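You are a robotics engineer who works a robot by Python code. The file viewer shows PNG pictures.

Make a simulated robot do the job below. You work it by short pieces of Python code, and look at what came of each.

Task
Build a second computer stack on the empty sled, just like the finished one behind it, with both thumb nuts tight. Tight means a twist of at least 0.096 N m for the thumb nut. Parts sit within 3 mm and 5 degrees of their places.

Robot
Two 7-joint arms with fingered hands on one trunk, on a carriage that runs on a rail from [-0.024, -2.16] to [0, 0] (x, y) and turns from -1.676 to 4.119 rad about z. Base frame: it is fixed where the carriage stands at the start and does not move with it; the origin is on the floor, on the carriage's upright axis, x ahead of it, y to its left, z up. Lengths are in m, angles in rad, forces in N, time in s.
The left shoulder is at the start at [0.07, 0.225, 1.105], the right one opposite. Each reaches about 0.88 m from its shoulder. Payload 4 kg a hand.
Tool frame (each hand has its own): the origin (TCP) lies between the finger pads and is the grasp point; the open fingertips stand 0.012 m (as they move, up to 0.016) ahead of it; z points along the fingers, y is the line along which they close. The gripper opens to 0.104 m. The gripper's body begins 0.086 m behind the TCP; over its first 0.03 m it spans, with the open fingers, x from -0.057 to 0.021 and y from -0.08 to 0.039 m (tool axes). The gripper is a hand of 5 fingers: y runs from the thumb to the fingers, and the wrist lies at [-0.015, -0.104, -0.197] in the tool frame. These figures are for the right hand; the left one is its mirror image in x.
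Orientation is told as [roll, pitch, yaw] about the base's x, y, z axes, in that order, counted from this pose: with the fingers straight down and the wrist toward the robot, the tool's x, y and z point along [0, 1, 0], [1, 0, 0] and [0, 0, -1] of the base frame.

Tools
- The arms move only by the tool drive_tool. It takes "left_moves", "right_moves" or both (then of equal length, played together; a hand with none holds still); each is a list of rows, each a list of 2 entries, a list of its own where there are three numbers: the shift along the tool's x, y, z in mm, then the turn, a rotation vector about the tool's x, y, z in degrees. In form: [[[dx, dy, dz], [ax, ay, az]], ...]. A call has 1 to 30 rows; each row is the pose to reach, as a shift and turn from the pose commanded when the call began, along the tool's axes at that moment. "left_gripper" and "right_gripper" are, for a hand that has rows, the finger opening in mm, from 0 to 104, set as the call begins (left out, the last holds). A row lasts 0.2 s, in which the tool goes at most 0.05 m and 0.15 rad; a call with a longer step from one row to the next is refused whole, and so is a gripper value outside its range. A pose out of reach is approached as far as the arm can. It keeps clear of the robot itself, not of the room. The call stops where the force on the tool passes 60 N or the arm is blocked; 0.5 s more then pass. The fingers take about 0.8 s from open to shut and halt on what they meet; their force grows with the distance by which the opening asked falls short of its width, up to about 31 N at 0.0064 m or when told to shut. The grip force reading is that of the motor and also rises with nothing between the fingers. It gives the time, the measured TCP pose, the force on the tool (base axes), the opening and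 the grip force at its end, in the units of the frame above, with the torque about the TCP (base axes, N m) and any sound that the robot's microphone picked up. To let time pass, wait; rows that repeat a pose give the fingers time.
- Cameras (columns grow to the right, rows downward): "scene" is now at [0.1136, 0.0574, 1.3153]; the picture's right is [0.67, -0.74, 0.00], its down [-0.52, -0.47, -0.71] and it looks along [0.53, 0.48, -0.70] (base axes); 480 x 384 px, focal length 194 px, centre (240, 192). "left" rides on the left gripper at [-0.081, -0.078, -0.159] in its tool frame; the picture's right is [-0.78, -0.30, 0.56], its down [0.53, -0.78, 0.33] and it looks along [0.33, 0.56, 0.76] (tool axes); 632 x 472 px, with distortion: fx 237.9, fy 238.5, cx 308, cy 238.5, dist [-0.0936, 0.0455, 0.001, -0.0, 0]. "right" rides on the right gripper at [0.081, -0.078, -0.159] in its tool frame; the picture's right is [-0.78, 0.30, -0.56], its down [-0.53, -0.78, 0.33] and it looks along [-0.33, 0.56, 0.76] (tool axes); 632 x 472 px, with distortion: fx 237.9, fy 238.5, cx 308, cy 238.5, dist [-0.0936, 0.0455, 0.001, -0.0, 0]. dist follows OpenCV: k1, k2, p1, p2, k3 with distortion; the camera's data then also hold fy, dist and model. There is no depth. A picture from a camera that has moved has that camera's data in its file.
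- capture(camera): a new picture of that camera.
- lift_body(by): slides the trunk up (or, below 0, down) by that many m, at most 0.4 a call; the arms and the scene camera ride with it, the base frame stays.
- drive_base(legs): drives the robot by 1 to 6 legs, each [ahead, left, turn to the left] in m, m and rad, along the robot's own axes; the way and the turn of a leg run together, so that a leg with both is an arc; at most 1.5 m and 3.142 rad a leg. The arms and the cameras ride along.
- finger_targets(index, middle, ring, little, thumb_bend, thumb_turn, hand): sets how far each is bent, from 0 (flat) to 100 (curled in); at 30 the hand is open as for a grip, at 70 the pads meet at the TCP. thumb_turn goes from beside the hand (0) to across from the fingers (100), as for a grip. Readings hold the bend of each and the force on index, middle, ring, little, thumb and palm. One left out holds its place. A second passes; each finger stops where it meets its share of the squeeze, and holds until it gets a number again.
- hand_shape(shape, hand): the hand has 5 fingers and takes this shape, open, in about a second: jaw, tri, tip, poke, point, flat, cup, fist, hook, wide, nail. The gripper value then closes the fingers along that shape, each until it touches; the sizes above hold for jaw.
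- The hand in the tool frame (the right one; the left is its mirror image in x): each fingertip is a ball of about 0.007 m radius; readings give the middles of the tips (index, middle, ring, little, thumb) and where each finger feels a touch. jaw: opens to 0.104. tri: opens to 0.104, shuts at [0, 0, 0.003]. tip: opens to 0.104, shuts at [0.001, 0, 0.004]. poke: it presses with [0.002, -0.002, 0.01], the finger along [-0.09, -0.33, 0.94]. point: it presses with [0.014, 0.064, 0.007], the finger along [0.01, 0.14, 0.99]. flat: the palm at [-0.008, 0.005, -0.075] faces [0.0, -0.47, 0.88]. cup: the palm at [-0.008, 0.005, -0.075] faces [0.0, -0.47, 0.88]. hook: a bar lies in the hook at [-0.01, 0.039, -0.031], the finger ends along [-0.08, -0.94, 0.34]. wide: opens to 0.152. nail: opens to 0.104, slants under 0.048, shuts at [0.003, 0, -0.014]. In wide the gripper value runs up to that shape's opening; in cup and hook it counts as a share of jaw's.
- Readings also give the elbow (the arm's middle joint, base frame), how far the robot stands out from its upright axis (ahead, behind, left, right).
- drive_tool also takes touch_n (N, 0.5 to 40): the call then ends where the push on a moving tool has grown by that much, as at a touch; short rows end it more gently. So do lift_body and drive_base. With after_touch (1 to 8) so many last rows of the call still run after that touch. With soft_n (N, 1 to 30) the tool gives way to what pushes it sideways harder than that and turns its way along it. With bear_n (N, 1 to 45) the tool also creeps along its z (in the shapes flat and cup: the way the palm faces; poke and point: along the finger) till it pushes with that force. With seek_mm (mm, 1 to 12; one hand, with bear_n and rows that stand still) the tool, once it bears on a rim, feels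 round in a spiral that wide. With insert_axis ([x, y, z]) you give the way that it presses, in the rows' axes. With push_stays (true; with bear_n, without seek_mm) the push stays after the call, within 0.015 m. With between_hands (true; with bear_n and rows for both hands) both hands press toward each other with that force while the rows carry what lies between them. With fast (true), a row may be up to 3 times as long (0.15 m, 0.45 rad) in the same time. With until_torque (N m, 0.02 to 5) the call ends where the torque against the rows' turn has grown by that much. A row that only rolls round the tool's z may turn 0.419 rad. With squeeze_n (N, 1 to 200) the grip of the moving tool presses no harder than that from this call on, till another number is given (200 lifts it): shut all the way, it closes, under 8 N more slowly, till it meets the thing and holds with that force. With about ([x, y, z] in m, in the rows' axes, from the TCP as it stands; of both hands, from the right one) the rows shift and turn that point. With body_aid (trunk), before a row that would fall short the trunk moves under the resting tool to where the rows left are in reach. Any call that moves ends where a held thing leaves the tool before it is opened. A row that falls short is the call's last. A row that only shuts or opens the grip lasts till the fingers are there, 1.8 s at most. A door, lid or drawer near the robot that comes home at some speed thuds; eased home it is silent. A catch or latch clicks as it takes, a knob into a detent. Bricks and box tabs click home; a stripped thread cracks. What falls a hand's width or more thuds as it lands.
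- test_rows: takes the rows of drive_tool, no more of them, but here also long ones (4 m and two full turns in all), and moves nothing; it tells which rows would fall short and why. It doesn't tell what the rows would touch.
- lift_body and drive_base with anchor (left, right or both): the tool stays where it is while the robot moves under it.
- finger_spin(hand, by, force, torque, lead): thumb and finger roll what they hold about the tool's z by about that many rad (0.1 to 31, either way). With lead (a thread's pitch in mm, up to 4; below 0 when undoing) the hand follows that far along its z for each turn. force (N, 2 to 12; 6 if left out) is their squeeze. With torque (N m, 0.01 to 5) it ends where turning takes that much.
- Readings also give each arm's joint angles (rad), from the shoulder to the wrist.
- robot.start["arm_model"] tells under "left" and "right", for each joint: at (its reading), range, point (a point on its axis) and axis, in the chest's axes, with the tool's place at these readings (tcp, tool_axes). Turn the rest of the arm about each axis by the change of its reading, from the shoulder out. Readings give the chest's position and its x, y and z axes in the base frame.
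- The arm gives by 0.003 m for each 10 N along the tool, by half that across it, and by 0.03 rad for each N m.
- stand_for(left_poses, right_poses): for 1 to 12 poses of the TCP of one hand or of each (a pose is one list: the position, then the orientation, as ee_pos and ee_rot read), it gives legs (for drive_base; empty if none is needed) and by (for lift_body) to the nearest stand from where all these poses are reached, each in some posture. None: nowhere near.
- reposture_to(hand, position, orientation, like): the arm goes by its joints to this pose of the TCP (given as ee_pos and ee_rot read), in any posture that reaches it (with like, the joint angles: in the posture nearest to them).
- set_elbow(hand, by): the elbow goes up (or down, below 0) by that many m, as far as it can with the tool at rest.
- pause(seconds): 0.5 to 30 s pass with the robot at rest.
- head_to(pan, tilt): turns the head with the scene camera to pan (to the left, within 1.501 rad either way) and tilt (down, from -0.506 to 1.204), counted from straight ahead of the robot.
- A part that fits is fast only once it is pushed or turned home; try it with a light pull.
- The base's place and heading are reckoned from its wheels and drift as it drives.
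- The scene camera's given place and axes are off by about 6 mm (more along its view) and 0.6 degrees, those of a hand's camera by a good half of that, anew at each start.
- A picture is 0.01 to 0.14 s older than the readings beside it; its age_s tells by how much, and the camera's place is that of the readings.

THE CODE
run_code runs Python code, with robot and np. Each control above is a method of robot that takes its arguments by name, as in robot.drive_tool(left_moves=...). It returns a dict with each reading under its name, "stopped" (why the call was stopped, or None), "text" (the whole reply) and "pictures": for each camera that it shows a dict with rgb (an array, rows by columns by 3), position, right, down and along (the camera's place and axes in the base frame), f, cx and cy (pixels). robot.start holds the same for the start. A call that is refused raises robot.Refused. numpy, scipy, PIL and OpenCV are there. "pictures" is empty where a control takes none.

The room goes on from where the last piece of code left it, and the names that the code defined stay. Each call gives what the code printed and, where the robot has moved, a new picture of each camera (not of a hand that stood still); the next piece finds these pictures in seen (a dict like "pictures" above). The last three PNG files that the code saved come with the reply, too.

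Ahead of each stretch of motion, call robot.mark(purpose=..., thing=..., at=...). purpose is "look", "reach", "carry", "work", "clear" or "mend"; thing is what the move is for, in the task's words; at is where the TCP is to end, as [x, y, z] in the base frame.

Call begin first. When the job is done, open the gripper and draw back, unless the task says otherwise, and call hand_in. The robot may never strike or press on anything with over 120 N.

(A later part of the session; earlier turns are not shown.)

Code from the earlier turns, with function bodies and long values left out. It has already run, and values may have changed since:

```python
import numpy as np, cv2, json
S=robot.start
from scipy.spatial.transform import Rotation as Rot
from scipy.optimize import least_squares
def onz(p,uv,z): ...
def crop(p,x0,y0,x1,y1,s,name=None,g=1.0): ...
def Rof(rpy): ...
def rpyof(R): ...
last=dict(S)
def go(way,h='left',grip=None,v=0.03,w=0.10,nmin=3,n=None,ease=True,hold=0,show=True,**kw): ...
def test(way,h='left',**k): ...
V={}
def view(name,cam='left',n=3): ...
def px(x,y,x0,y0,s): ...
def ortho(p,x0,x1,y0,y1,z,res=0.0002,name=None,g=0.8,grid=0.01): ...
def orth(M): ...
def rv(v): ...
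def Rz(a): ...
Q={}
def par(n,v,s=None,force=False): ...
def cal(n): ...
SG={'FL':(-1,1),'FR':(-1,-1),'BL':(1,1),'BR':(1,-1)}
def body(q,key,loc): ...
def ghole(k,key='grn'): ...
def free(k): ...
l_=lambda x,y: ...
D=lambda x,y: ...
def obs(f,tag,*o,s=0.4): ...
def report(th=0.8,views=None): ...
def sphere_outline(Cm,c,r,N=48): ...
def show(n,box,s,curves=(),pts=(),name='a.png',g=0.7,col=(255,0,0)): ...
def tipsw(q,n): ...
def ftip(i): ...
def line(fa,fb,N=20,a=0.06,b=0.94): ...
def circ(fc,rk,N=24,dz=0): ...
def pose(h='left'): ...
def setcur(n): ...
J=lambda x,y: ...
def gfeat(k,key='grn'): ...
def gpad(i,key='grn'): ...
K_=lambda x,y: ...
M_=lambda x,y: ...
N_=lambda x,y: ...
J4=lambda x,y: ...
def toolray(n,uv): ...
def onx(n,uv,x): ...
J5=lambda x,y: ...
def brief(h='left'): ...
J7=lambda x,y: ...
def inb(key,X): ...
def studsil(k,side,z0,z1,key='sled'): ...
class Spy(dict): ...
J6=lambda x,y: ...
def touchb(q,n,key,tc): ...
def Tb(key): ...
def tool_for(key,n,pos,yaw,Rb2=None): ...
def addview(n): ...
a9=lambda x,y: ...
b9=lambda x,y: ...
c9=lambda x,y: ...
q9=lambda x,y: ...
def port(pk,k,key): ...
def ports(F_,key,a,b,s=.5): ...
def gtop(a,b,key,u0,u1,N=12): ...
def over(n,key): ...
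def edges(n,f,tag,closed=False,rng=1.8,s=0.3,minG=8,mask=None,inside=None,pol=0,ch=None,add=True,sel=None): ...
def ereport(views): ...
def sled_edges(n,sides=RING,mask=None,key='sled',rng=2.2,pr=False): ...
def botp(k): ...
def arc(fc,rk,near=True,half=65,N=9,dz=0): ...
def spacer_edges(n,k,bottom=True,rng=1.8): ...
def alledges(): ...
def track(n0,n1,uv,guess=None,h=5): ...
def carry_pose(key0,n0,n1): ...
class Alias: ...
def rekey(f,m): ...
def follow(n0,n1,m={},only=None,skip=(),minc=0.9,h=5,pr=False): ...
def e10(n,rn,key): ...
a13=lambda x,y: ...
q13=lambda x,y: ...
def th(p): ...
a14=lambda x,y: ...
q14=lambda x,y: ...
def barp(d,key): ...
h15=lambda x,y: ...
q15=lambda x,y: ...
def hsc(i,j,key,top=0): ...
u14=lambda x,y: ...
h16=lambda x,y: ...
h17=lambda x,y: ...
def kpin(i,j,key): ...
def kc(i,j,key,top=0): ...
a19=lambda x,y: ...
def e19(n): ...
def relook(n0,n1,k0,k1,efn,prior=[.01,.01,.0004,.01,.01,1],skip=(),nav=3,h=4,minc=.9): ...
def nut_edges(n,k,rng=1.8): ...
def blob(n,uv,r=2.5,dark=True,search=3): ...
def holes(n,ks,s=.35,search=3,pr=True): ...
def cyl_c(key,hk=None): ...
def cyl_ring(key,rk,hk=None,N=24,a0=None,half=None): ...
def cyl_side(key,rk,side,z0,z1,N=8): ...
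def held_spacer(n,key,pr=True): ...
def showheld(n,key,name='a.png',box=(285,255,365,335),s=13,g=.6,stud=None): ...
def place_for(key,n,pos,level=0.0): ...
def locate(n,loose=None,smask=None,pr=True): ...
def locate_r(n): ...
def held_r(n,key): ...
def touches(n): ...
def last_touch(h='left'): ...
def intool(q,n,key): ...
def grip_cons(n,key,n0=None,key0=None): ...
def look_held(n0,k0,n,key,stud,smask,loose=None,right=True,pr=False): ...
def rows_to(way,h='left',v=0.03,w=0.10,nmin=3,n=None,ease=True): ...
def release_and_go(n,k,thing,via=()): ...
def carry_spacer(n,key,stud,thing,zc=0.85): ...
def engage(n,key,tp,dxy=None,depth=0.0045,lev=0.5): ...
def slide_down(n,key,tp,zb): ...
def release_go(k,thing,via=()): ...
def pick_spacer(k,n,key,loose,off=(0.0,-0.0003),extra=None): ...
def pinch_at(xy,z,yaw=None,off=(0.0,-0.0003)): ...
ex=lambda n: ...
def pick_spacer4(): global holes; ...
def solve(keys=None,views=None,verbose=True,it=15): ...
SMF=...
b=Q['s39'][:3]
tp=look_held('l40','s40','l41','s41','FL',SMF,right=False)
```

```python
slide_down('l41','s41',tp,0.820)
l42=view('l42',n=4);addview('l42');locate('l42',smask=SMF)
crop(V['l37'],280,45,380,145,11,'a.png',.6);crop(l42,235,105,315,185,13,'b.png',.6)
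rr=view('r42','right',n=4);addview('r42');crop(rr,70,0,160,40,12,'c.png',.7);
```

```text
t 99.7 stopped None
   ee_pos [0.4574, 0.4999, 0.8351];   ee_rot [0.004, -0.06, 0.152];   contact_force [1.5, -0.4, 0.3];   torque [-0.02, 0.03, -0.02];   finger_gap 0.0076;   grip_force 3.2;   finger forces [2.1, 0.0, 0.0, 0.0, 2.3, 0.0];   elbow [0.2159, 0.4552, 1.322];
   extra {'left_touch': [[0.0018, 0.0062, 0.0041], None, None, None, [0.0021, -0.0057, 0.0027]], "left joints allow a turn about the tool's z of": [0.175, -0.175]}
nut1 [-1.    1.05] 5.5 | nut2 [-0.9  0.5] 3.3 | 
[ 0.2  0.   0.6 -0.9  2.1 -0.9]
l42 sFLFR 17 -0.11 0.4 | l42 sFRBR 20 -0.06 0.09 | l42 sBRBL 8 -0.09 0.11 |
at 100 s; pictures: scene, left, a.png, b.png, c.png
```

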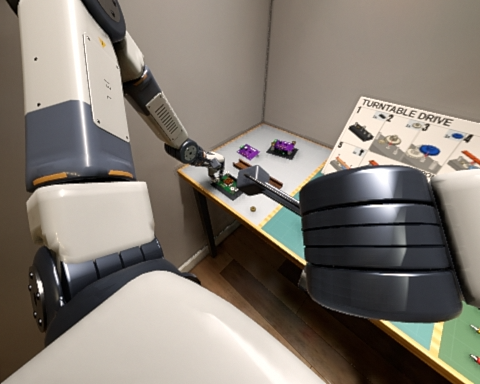

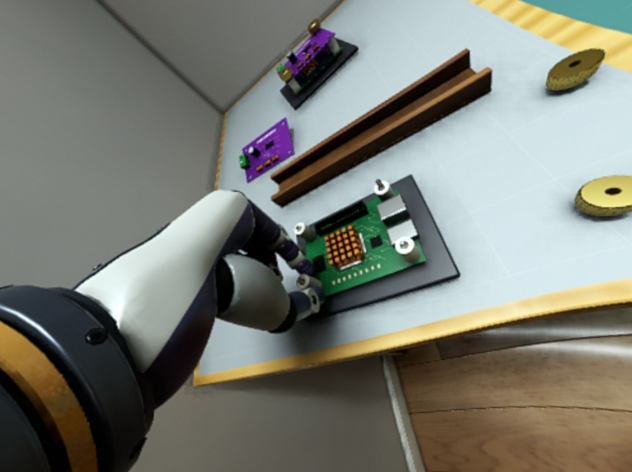

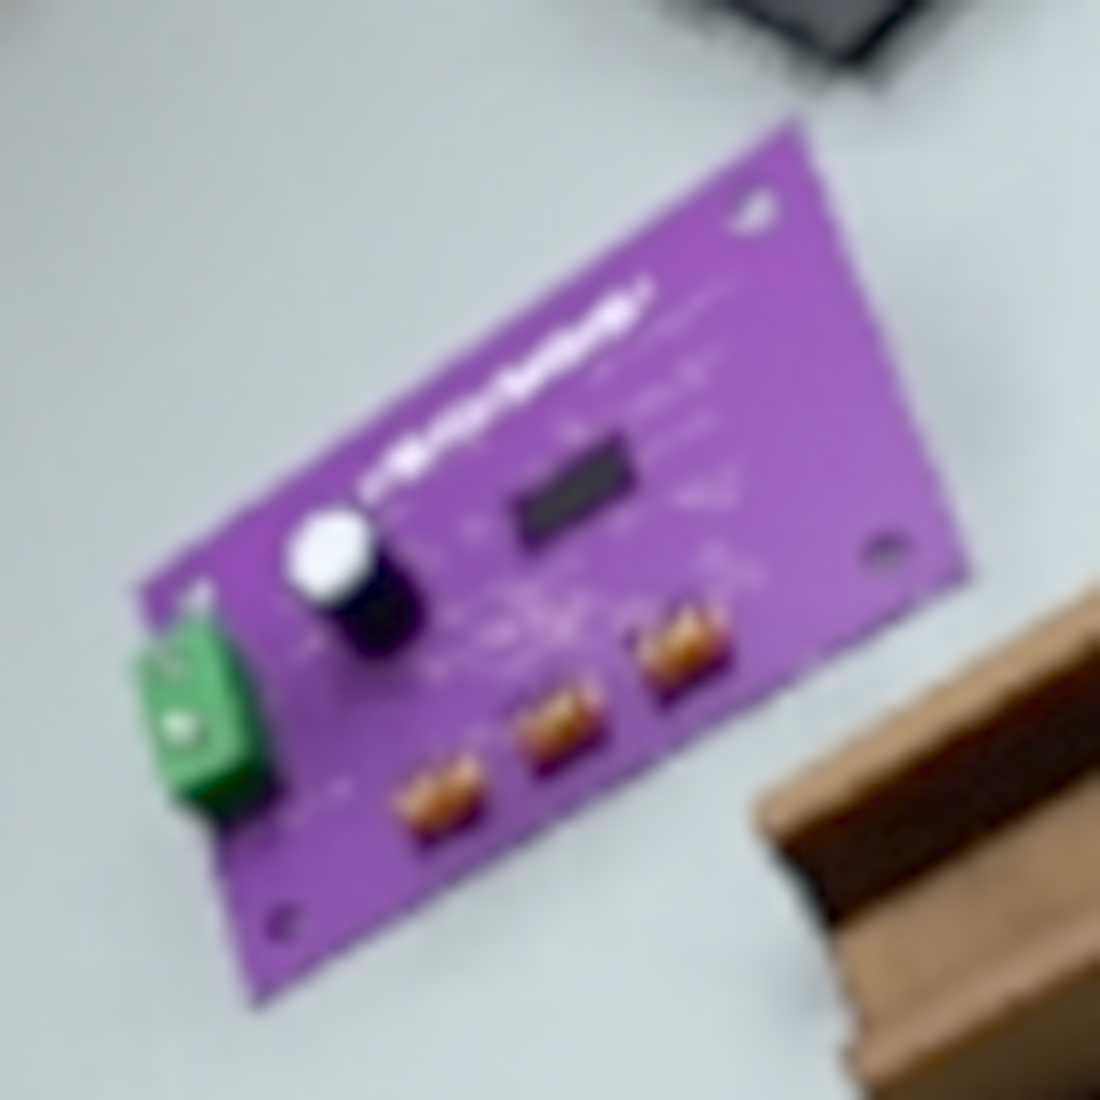

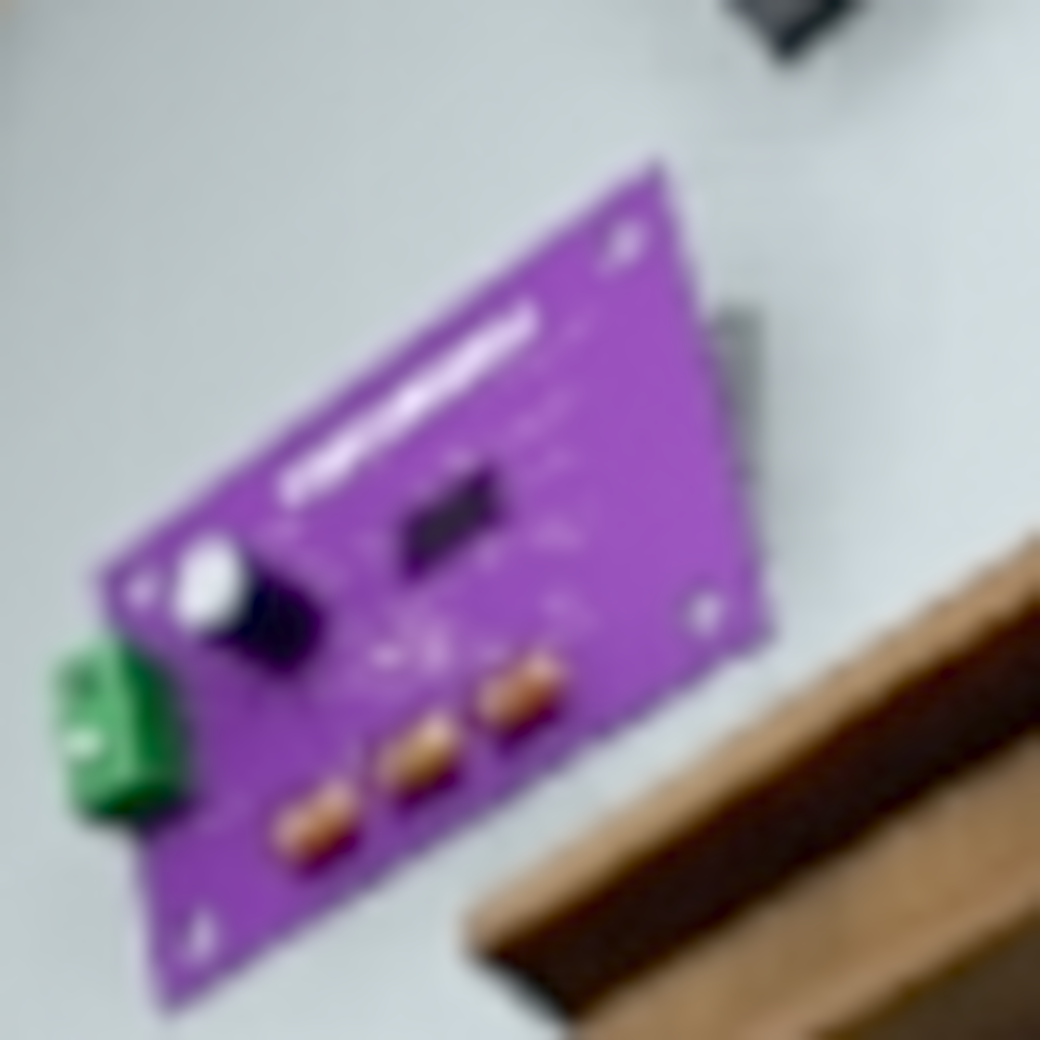

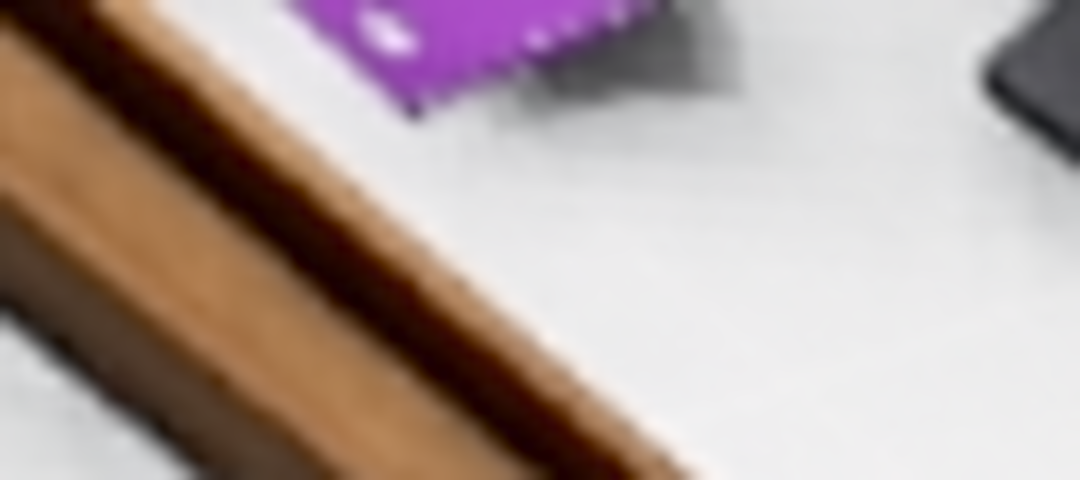

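```python
u37=lambda x,y:('l37',px(x,y,280,45,11));u42=lambda x,y:('l42',px(x,y,235,105,13));w42=lambda x,y:('r42',px(x,y,70,0,12));locate_r('r42')
par('pur',[0.70,0.55,0.812,0,-0.3,-0.1],[.05,.05,.02,1,1,1],force=True);par('pdim',[0.034,0.048],.004)
def pcorner(k,key='pur'): return lambda q,n:body(q,key,[SG[k][0]*q['pdim'][0],SG[k][1]*q['pdim'][1],0])
obs(pcorner('FL'),'pFL',u37(252,1012),u42(162,1022),l_(158,646),s=.5);obs(pcorner('FR'),'pFR',u37(975,572),u42(778,634),l_(312,558),w42(415,115),s=.5)
obs(pcorner('BR'),'pBR',u37(798,110),u42(660,152),l_(260,447),D(205,331),s=.5);obs(pcorner('BL'),'pBL',u37(130,592),u42(95,578),s=.5)
obs(ghole('FL','pur'),'phFL',u37(285,922),u42(201,936),s=.4);obs(ghole('FR','pur'),'phFR',u37(884,552),u42(706,613),w42(388,33),s=.4)
obs(ghole('BR','pur'),'phBR',u37(753,212),u42(624,243),s=.4);obs(ghole('BL','pur'),'phBL',u42(142,590),s=.5)
par('p_chip',[0,0,0.001],[.02,.02,.001]);par('p_cap',[0.01,0.025,0.015],.02);par('p_ta',[0.005,0.042,0.011],.02);par('p_tb',[-0.005,0.042,0.011],.02);par('p_r0',[-0.02,-0.01,0.002],[.02,.02,.001]);par('p_rd',0.015,.01)
obs(gfeat('p_chip','pur'),'pchip',u37(573,492),u42(452,521),l_(217,530),s=.4);obs(gfeat('p_cap','pur'),'pcap',u37(331,555),u42(211,584),l_(166,548),s=.4)
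obs(gfeat('p_tb','pur'),'ptb',u37(181,727),u42(84,742),s=.4);obs(gfeat('p_ta','pur'),'pta',u37(170,668),u42(80,687),s=.5)
def pres(i,key='pur'): return lambda q,n:body(q,key,q['p_r0']+[0,i*q['p_rd'][0],0])
for i,(a,b,c) in enumerate((((682,650),(522,698),(249,575)),((560,725),(421,761),(223,589)),((442,800),(319,827),(195,604)))): obs(pres(i),'pres',u37(*a),u42(*b),l_(*c),s=.5)
capb=lambda key:(lambda q,n:body(q,key,[q['p_cap'][0],q['p_cap'][1],0]))
obs(capb('pur'),'pcapb',u37(379,612),u42(283,630),s=.8)
PK=['pur','pdim','p_chip','p_cap','p_ta','p_tb','p_r0','p_rd']
solve(PK);report(.8,['l37','l42','r42'])
for k in SG: print(k,pcorner(k)(Q,'l0'))
print('rail left end',onz(cal('l37'),px(755,800,280,45,11),0.8205))
ortho(cal('l37'),0.64,0.78,0.48,0.63,0.812,0.00015,'a.png');
```

```text
pur [ 701.1  556.8  809.9    3.2 -288.9  -94.1] +- [0.5 0.2 0.3 5.3 9.1 5.2]
pdim [33.6 48.1] +- [0.4 0.3]
p_chip [  4.5 -10.    1.2] +- [0.8 0.5 0.8]
p_cap [ 6.1 17.  13. ] +- [0.9 0.6 1. ]
p_ta [ 5.1 40.3 13.5] +- [2.4 1.5 2.4]
p_tb [-2.6 41.4 12.9] +- [1.9 1.2 2. ]
p_r0 [-24.8 -16.    2.8] +- [0.7 0.5 0.8]
p_rd [16.] +- [0.3]
rms 0.58 84
r42 sFR [-0.04  0.83]
r42 sBR [-0.12  0.88]
FL [[0.6735 0.6076 0.8004]]
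FR [[0.6645 0.5119 0.8001]]
BL [[0.7376 0.6016 0.8196]]
BR [[0.7286 0.5059 0.8193]]
rail left end [0.6247 0.5413 0.8205]
at 100 s; pictures: a.png
```

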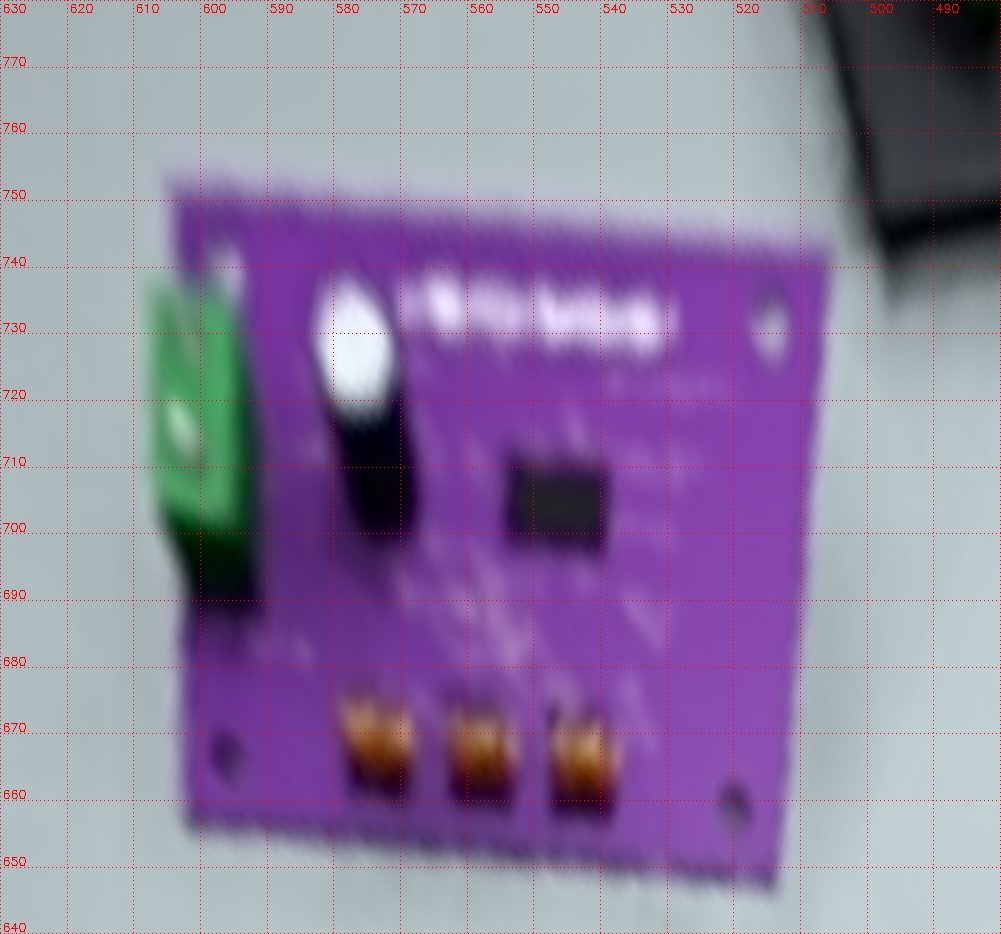

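```python
AM=S['arm_model']
def fk(q,h='left'):
    m=AM[h];R=np.eye(3);t=np.zeros(3);pts=[]
    for i in range(7):
        p=np.array(m['point'][i]);a=np.array(m['axis'][i]);a=a/np.linalg.norm(a)
        pts.append(R@p+t)
        Ri=rv(a*(q[i]-m['at'][i]));t=R@(p-Ri@p)+t;R=R@Ri
    c=np.array([0,0,1.106])
    return R@np.array(m['tcp'])+t+c,R@orth(np.array(m['tool_axes']).T),np.array(pts)+c
t,R,pts=fk(last['left_joint angles']);print(t,rpyof(R),pts[3],last['left_ee_pos'])
LO,HI=np.array(AM['left']['range']).T
def ik(p,R,ez,q0,h='left'):
    def r(q):
        t,Rr_,pts=fk(q,h);return np.r_[(t-p)*10,Rot.from_matrix(Rr_@R.T).as_rotvec(),(pts[3][2]-ez)*0.3]
    o=least_squares(r,np.clip(q0,LO+1e-3,HI-1e-3),bounds=(LO,HI));return o.x,np.abs(o.fun[:6]).max(),fk(o.x,h)[2]
def Rgrip(Rb,pitch=0.075):
    # tool y along the board's +y, tool z into the board, fingers' side raised by pitch
    Rt=np.stack([-Rb[:,0],Rb[:,1],-Rb[:,2]],1)
    return Rt@rv([-pitch,0,0])
b,Rb=Tb('pur');Rg=Rgrip(Rb);print(rpyof(Rg),np.linalg.det(Rg),Rg[:,1])
Rp=Rgrip(Rz(-0.027))
for nm,p,R in(('now',t+[0,0,.04],R),('pick',b+[0,0,.007],Rg),('hover',b+[-0.012,0,.05],Rg),('place',np.array([0.482,0.46,0.845]),Rp)):
    print(nm)
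    for ez in(0.9,0.95,1.0,1.1,1.2,1.3):
        q,e,pts=ik(p,R,ez,np.array([0.4,1.0,-0.1,1.6,0.9,-1.2,0.3+(1.4 if nm!='now' else 0)]));print('  ',ez,q.round(2),round(e,3),pts[3].round(3),pts[5].round(3))
```

```text
[0.4565 0.4986 0.8295] [ 0.004  -0.0581  0.1521] [0.2166 0.4522 1.313 ] [0.4574, 0.4999, 0.8351]
[-0.2897 -0.0751  1.4986] 1.0000000000000002 [0.0719 0.9946 0.075 ]
now
   0.9 [-0.12  0.89  0.53  2.02  0.89 -1.44  0.18] 0.0 [0.062 0.496 0.9  ] [0.34  0.495 1.06 ]
   0.95 [-0.29  1.06  0.54  2.02  0.98 -1.27  0.31] 0.0 [0.041 0.526 0.95 ] [0.34  0.495 1.06 ]
   1.0 [-0.51  1.2   0.62  2.02  1.04 -1.12  0.41] 0.0 [0.029 0.546 1.   ] [0.34  0.495 1.06 ]
   1.1 [-1.15  1.37  1.07  2.02  1.11 -0.9   0.55] 0.0 [0.027 0.561 1.076] [0.34  0.495 1.06 ]
   1.2 [-1.15  1.37  1.07  2.02  1.11 -0.9   0.55] 0.001 [0.027 0.562 1.076] [0.34  0.495 1.06 ]
   1.3 [-1.15  1.37  1.07  2.02  1.11 -0.9   0.55] 0.002 [0.027 0.562 1.077] [0.34  0.495 1.061]
pick
   0.9 [ 0.88  0.3   0.24  0.96 -0.53 -1.31  1.19] 0.0 [0.333 0.329 0.916] [0.622 0.444 0.993]
   0.95 [ 0.92  0.62 -0.44  0.95  0.05 -1.4   1.53] 0.0 [0.306 0.415 0.95 ] [0.622 0.444 0.993]
   1.0 [ 1.1   0.78 -0.98  0.95  0.42 -1.35  1.75] 0.0 [0.302 0.451 1.   ] [0.622 0.444 0.993]
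   1.1 [ 1.58  0.8  -2.03  0.96  1.01 -1.11  2.04] 0.0 [0.32  0.456 1.1  ] [0.622 0.444 0.993]
   1.2 [ 1.78  0.67 -2.57  0.96  1.36 -0.91  2.13] 0.0 [0.341 0.427 1.147] [0.622 0.444 0.993]
   1.3 [ 1.78  0.67 -2.57  0.96  1.36 -0.91  2.13] 0.001 [0.341 0.427 1.147] [0.622 0.444 0.993]
hover
   0.9 [ 0.89  0.31  0.24  1.08 -0.52 -1.43  1.12] 0.0 [0.334 0.332 0.919] [0.61  0.444 1.036]
   0.95 [ 0.91  0.63 -0.34  1.08  0.01 -1.51  1.45] 0.0 [0.302 0.419 0.95 ] [0.61  0.444 1.036]
   1.0 [ 1.07  0.81 -0.83  1.08  0.36 -1.47  1.68] 0.0 [0.292 0.461 1.   ] [0.61  0.444 1.036]
   1.1 [ 1.56  0.9  -1.8   1.08  0.89 -1.26  1.97] 0.0 [0.298 0.478 1.1  ] [0.61  0.444 1.036]
   1.2 [ 1.91  0.73 -2.57  1.08  1.32 -0.98  2.12] 0.0 [0.322 0.443 1.177] [0.61  0.444 1.036]
   1.3 [ 1.91  0.73 -2.57  1.08  1.32 -0.98  2.12] 0.001 [0.322 0.443 1.177] [0.61  0.444 1.036]
place
   0.9 [ 0.97  1.15 -1.06  1.9   0.72 -2.01  2.07] 0.003 [0.202 0.529 1.028] [0.463 0.342 1.034]
   0.95 [ 0.98  1.16 -1.07  1.9   0.73 -2.01  2.08] 0.002 [0.203 0.529 1.029] [0.463 0.342 1.034]
   1.0 [ 0.99  1.16 -1.08  1.9   0.73 -2.01  2.08] 0.001 [0.203 0.529 1.03 ] [0.464 0.342 1.034]
   1.1 [ 1.56  1.19 -1.78  1.9   0.94 -1.83  2.25] 0.0 [0.215 0.533 1.1  ] [0.464 0.342 1.034]
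   1.2 [ 2.15  0.99 -2.57  1.9   1.19 -1.53  2.41] 0.0 [0.242 0.504 1.199] [0.464 0.342 1.034]
   1.3 [ 2.15  0.99 -2.57  1.9   1.19 -1.53  2.41] 0.001 [0.242 0.504 1.199] [0.464 0.342 1.034]
at 100 s; pictures: none, as the robot has not moved
```

```python
setcur('l42');t,R=pose()
hov=b+Rb@[0.002,0,0.052]
way=[(t+[0,0,0.036],None),((0.57,0.52,0.885),(-0.12,-0.06,0.8)),(hov,Rg)]
test(way,v=0.02,w=0.1)
test(way+[(b+Rb@[0.002,0,0.007],Rg),(hov,Rg),((0.482,0.46,0.87),Rp),((0.482,0.46,0.845),Rp)],v=0.02,w=0.1)
q0=np.array(last['left_joint angles'])
for ez in(1.0,1.1):
    q1,e,_=ik(hov,Rg,ez,np.array([1.3,0.9,-1.3,1.1,0.6,-1.3,1.8]))
    qa,e,_=ik(t+[0,0,0.036],R,1.33,q0);print(qa.round(2),q1.round(2))
    for u in np.linspace(0,1,8):
        tt,RR,pts=fk(qa*(1-u)+q1*u);print('   ',tt.round(3),rpyof(RR).round(2),pts[3].round(2),pts[5].round(2))
```

```text
left hand would fall short: row 7, 8, 9, 10, 11, 12, 13, 14, 15, 16, 17, 18, 19, 20, 21, 22, 23 (row 7: joint 2, 5 at its end (1 is at the shoulder); short by 0.008 m and 0.052 rad; another posture of the arm reaches the last pose; with body_aid the robot looks for a place from which the rows are in reach)
left fingertips at the last pose, as now bent (base frame): [[0.691, 0.569, 0.859], [0.665, 0.551, 0.91], [0.646, 0.55, 0.913], [0.633, 0.55, 0.915], [0.688, 0.546, 0.858]]
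left hand would fall short: row 5, 6, 7, 8, 9, 10, 11, 12, 13, 14, 15, 16, 17, 18, 19, 20, 21, 22, 23, 24, 25, 26, 27, 28, 29, 30 (row 5: joint 2, 5 at its end (1 is at the shoulder); short by 0.015 m and 0.087 rad; another posture of the arm reaches the last pose; with body_aid the robot looks for a place from which the rows are in reach)
left fingertips at the last pose, as now bent (base frame): [[0.483, 0.471, 0.842], [0.473, 0.452, 0.898], [0.456, 0.45, 0.906], [0.444, 0.449, 0.912], [0.482, 0.448, 0.842]]
[-0.34  2.4  -0.55  2.02  2.51  0.17 -0.13] [ 1.07  0.81 -0.82  1.08  0.36 -1.47  1.68]
    [0.457 0.499 0.871] [ 0.   -0.06  0.15] [0.17 0.46 1.33] [0.34 0.5  1.06]
    [0.461 0.528 0.875] [-0.15 -0.05  0.24] [0.11 0.51 1.29] [0.34 0.54 1.06]
    [0.466 0.56  0.86 ] [-0.23 -0.    0.36] [0.08 0.55 1.22] [0.35 0.58 1.05]
    [0.483 0.586 0.831] [-0.27  0.06  0.52] [0.08 0.56 1.15] [0.37 0.6  1.02]
    [0.517 0.6   0.801] [-0.26  0.11  0.72] [0.1  0.56 1.08] [0.41 0.59 1.  ]
    [0.567 0.601 0.787] [-0.23  0.11  0.95] [0.15 0.55 1.02] [0.47 0.57 0.99]
    [0.629 0.587 0.803] [-0.22  0.05  1.21] [0.22 0.51 1.  ] [0.54 0.52 1.  ]
    [0.688 0.558 0.86 ] [-0.29 -0.08  1.5 ] [0.29 0.46 1.  ] [0.61 0.45 1.04]
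[-0.34  2.4  -0.55  2.02  2.51  0.17 -0.13] [ 1.56  0.9  -1.8   1.08  0.89 -1.26  1.97]
    [0.457 0.499 0.871] [ 0.   -0.06  0.15] [0.17 0.46 1.33] [0.34 0.5  1.06]
    [0.435 0.56  0.871] [-0.19 -0.03  0.41] [0.1  0.51 1.29] [0.31 0.56 1.06]
    [0.416 0.591 0.833] [-0.35  0.1   0.62] [0.06 0.54 1.22] [0.3  0.61 1.02]
    [0.421 0.592 0.776] [-0.42  0.27  0.78] [0.06 0.56 1.15] [0.32 0.62 0.97]
    [0.456 0.574 0.727] [-0.38  0.4   0.94] [0.09 0.56 1.09] [0.37 0.6  0.93]
    [0.518 0.555 0.71 ] [-0.27  0.41  1.12] [0.16 0.55 1.06] [0.45 0.56 0.92]
    [0.6   0.55  0.747] [-0.19  0.24  1.3 ] [0.23 0.52 1.06] [0.53 0.51 0.96]
    [0.688 0.558 0.86 ] [-0.29 -0.08  1.5 ] [0.3  0.48 1.1 ] [0.61 0.45 1.04]
at 100 s; pictures: scene
```

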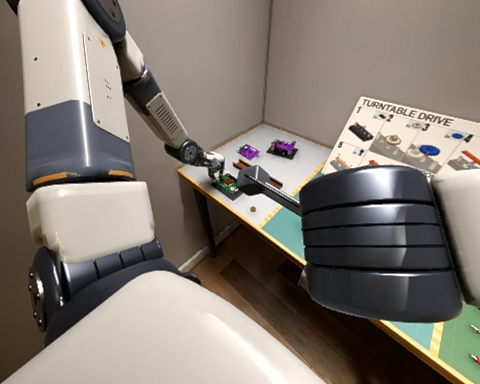

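```python
A_pos=np.array([0.462,0.492,0.905]);A_R=R
qa,e,_=ik(A_pos,A_R,1.33,q0);print(qa.round(2),e)
res=[]
for x,y,z,yaw in [(0.5,0.48,0.92,0.3),(0.55,0.48,0.92,0.3),(0.55,0.48,0.92,0.7),(0.6,0.5,0.92,0.3),(0.6,0.5,0.92,0.7),(0.64,0.52,0.92,0.7),(0.64,0.52,0.92,1.1),(0.55,0.45,0.93,0.5),(0.6,0.46,0.93,0.5)]:
    for ez in(0.92,0.97,1.02,1.06):
        q1,e,pts=ik(np.array([x,y,z]),Rof((-0.05,-0.05,yaw)),ez,np.array([0.3,1.0,-0.1,1.6,0.9,-1.2,0.3+yaw]))
        T=[fk(qa*(1-u)+q1*u) for u in np.linspace(0,1,15)]
        Pp=np.array([a[0] for a in T]);Wy=max(a[2][5][1] for a in T)
        ln=np.linalg.norm(np.diff(Pp,axis=0),axis=1).sum()
        res.append((round(ln-np.linalg.norm(Pp[-1]-Pp[0]),3),(x,y,z,yaw,ez),q1.round(2),'minz',Pp[:,2].min().round(3),'maxy',Pp[:,1].max().round(3),'wrist y',round(Wy,3),round(e,4)))
for r_i in sorted(res,key=lambda a:a[0])[:14]: print(r_i)
```

```text
[-0.24  2.43 -0.54  2.03  2.86  0.08 -0.47] 0.00022301468039670968
(np.float64(0.023), (0.6, 0.5, 0.92, 0.3, 1.02), array([ 0.78,  1.18, -0.51,  1.59,  0.99, -1.24,  0.53]), 'minz', np.float64(0.896), 'maxy', np.float64(0.501), 'wrist y', np.float64(0.54), np.float64(0.0))
(np.float64(0.034), (0.64, 0.52, 0.92, 0.7, 0.97), array([ 0.84,  0.87, -0.33,  1.43,  0.51, -1.52,  0.72]), 'minz', np.float64(0.889), 'maxy', np.float64(0.531), 'wrist y', np.float64(0.544), np.float64(0.0))
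(np.float64(0.039), (0.6, 0.5, 0.92, 0.3, 0.97), array([ 0.64,  1.01, -0.19,  1.59,  0.84, -1.4 ,  0.41]), 'minz', np.float64(0.905), 'maxy', np.float64(0.5), 'wrist y', np.float64(0.523), np.float64(0.0))
(np.float64(0.041), (0.6, 0.5, 0.92, 0.3, 1.06), array([ 1.03,  1.28, -0.89,  1.59,  1.09, -1.12,  0.61]), 'minz', np.float64(0.885), 'maxy', np.float64(0.508), 'wrist y', np.float64(0.559), np.float64(0.0))
(np.float64(0.045), (0.64, 0.52, 0.92, 0.7, 1.02), array([ 1.  ,  1.04, -0.7 ,  1.43,  0.72, -1.4 ,  0.89]), 'minz', np.float64(0.869), 'maxy', np.float64(0.53), 'wrist y', np.float64(0.562), np.float64(0.0))
(np.float64(0.061), (0.55, 0.48, 0.92, 0.3, 1.06), array([ 0.68,  1.39, -0.55,  1.81,  1.07, -1.16,  0.71]), 'minz', np.float64(0.893), 'maxy', np.float64(0.492), 'wrist y', np.float64(0.516), np.float64(0.0))
(np.float64(0.064), (0.64, 0.52, 0.92, 0.7, 0.92), array([ 0.79,  0.58,  0.06,  1.43,  0.17, -1.62,  0.43]), 'minz', np.float64(0.905), 'maxy', np.float64(0.543), 'wrist y', np.float64(0.528), np.float64(0.0))
(np.float64(0.064), (0.64, 0.52, 0.92, 1.1, 0.97), array([ 0.92,  0.77, -0.39,  1.37,  0.27, -1.72,  1.05]), 'minz', np.float64(0.865), 'maxy', np.float64(0.543), 'wrist y', np.float64(0.548), np.float64(0.0))
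(np.float64(0.066), (0.6, 0.5, 0.92, 0.3, 0.92), array([ 0.62,  0.77,  0.07,  1.59,  0.62, -1.57,  0.22]), 'minz', np.float64(0.905), 'maxy', np.float64(0.502), 'wrist y', np.float64(0.512), np.float64(0.0))
(np.float64(0.069), (0.6, 0.46, 0.93, 0.5, 1.02), array([ 0.88,  1.13, -0.62,  1.71,  0.82, -1.42,  0.87]), 'minz', np.float64(0.875), 'maxy', np.float64(0.492), 'wrist y', np.float64(0.524), np.float64(0.0))
(np.float64(0.07), (0.6, 0.5, 0.92, 0.7, 0.97), array([ 0.72,  0.97, -0.31,  1.64,  0.58, -1.57,  0.84]), 'minz', np.float64(0.878), 'maxy', np.float64(0.5), 'wrist y', np.float64(0.517), np.float64(0.0))
(np.float64(0.071), (0.6, 0.5, 0.92, 0.7, 1.02), array([ 0.88,  1.13, -0.64,  1.64,  0.74, -1.45,  0.99]), 'minz', np.float64(0.869), 'maxy', np.float64(0.501), 'wrist y', np.float64(0.534), np.float64(0.0))
(np.float64(0.073), (0.6, 0.46, 0.93, 0.5, 0.97), array([ 0.72,  0.97, -0.31,  1.71,  0.68, -1.55,  0.73]), 'minz', np.float64(0.882), 'maxy', np.float64(0.492), 'wrist y', np.float64(0.509), np.float64(0.0))
(np.float64(0.076), (0.6, 0.5, 0.92, 0.7, 0.92), array([ 0.66,  0.74, -0.03,  1.64,  0.35, -1.68,  0.62]), 'minz', np.float64(0.892), 'maxy', np.float64(0.503), 'wrist y', np.float64(0.504), np.float64(0.0))
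at 100 s; pictures: none, as the robot has not moved
```

```python
for A_pos,rp in(((0.457,0.497,0.895),(0.004,-0.06,0.152)),((0.46,0.497,0.90),(0.06,-0.03,0.152)),((0.46,0.497,0.90),(-0.05,-0.03,0.152))):
    test([(t+[0,0,0.03],None),(A_pos,rp)],v=0.02)
    qa,e,_=ik(np.array(A_pos),Rof(rp),1.335,q0);print(qa.round(2),round(e,4))
    Bp=np.array([0.62,0.51,0.925]);Br=(-0.08,-0.05,0.5)
    q1,e,pts=ik(Bp,Rof(Br),0.985,np.array([0.7,1.0,-0.3,1.6,0.9,-1.2,0.6]))
    print(q1.round(2),np.array([fk(qa*(1-u)+q1*u)[0] for u in np.linspace(0,1,7)]).round(3).tolist())
```

```text
every row is in reach
left fingertips at the last pose, as now bent (base frame): [[0.468, 0.498, 0.892], [0.448, 0.503, 0.948], [0.443, 0.52, 0.956], [0.44, 0.531, 0.962], [0.445, 0.495, 0.892]]
[-0.24  2.4  -0.56  2.03  2.86  0.1  -0.5 ] 0.0
[ 0.77  1.01 -0.34  1.52  0.76 -1.41  0.63] [[0.457, 0.497, 0.895], [0.469, 0.472, 0.901], [0.481, 0.467, 0.902], [0.502, 0.477, 0.897], [0.536, 0.494, 0.895], [0.579, 0.508, 0.903], [0.62, 0.51, 0.925]]
every row is in reach
left fingertips at the last pose, as now bent (base frame): [[0.471, 0.498, 0.897], [0.453, 0.5, 0.954], [0.449, 0.516, 0.963], [0.446, 0.528, 0.969], [0.448, 0.495, 0.897]]
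[-0.3   2.49 -0.54  2.03  2.86  0.1  -0.44] 0.0002
[ 0.77  1.01 -0.34  1.52  0.76 -1.41  0.63] [[0.46, 0.497, 0.9], [0.468, 0.479, 0.906], [0.476, 0.478, 0.906], [0.496, 0.49, 0.9], [0.53, 0.505, 0.896], [0.575, 0.515, 0.903], [0.62, 0.51, 0.925]]
every row is in reach
left fingertips at the last pose, as now bent (base frame): [[0.471, 0.497, 0.897], [0.452, 0.506, 0.953], [0.448, 0.523, 0.96], [0.445, 0.535, 0.965], [0.448, 0.495, 0.897]]
[-0.22  2.37 -0.55  1.99  2.86 -0.01 -0.49] 0.0
[ 0.77  1.01 -0.34  1.52  0.76 -1.41  0.63] [[0.46, 0.497, 0.9], [0.468, 0.477, 0.904], [0.478, 0.474, 0.902], [0.499, 0.483, 0.896], [0.534, 0.498, 0.893], [0.577, 0.509, 0.901], [0.62, 0.51, 0.925]]
at 100 s; pictures: scene
```

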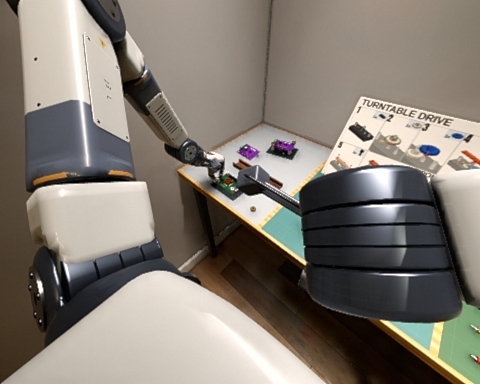

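```python
robot.mark(purpose="clear",thing="fourth spacer",at=[0.457,0.497,0.897])
go([(t+[0,0,0.001],None)],grip=26,n=1,show=False)
t,R=pose()
go([(t+[0,0,0.03],None),((0.457,0.497,0.897),None)],v=0.02)
qa=np.array(last['left_joint angles']);print(qa)
print(np.array([fk(qa*(1-u)+q1*u)[0] for u in np.linspace(0,1,9)]).round(3).tolist(),max(fk(qa*(1-u)+q1*u)[2][5][1] for u in np.linspace(0,1,9)))
l43=view('l43',n=3);addview('l43');crop(l43,290,190,470,350,6,'a.png',.7);
```

```text
t 101.9 stopped None
   ee_pos [0.4572, 0.4976, 0.8988];   ee_rot [0.004, -0.06, 0.152];   contact_force [-0.7, -0.6, 0.0];   torque [-0.04, -0.01, 0.02];   finger_gap 0.0254;   grip_force 0.1;   finger forces [0.1, 0.0, 0.0, 0.0, 0.0, 0.0];   elbow [0.1712, 0.4442, 1.355];
   extra {"left joints allow a turn about the tool's z of": [3.316, 0.0]}
[-0.318  2.473 -0.578  2.035  2.281  0.161  0.143]
[[0.456, 0.497, 0.891], [0.46, 0.498, 0.892], [0.469, 0.504, 0.891], [0.483, 0.513, 0.889], [0.504, 0.523, 0.889], [0.53, 0.53, 0.89], [0.56, 0.533, 0.896], [0.591, 0.527, 0.907], [0.62, 0.51, 0.925]] 0.53974147463232
at 102 s; pictures: scene, left, a.png
```

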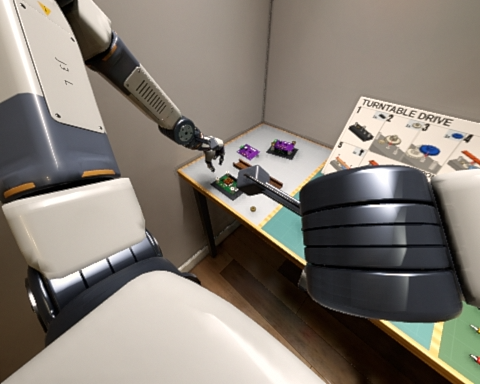

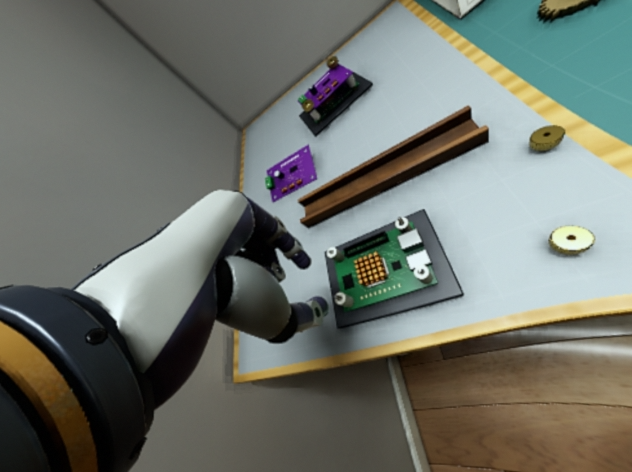

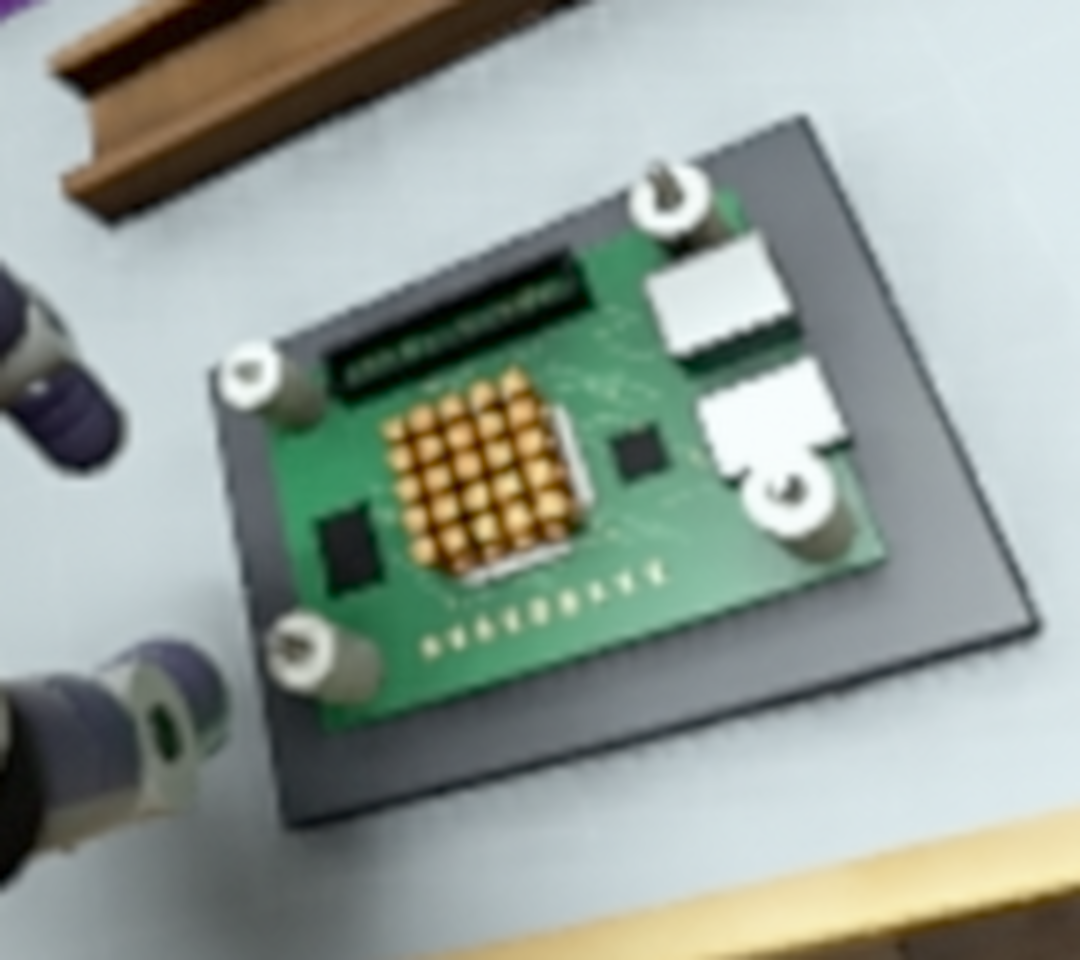

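```python
import inspect
print(brief() if 'brief' in globals() else None)
print(b, Rb, hov, Bp, Br, q1)
```

```text
tips [[0.0002, 0.0208, 0.0042], [0.0094, -0.0041, -0.0472]] [-0.0002, -0.0213, 0.0028] touch None
None
[0.7011 0.5568 0.8099] [[ 0.9543  0.0935 -0.2839]
 [-0.0905  0.9956  0.0236]
 [ 0.2849  0.0032  0.9586]] [0.6882 0.5578 0.8603] [0.62  0.51  0.925] (-0.08, -0.05, 0.5) [ 0.7691  1.0094 -0.3428  1.5221  0.7561 -1.4059  0.6259]
at 102 s; pictures: none, as the robot has not moved
```

```python
from PIL import Image
for c in ['left','right','scene']:
    p=robot.capture(camera=c)['pictures'][c]
    im=Image.fromarray(p['rgb']); im=im.resize((im.width*2,im.height*2),Image.BICUBIC); im.save(f'/tmp/cur_{c}.png')
```

```text
at 102 s; pictures: cur_left.png, cur_right.png, cur_scene.png
```

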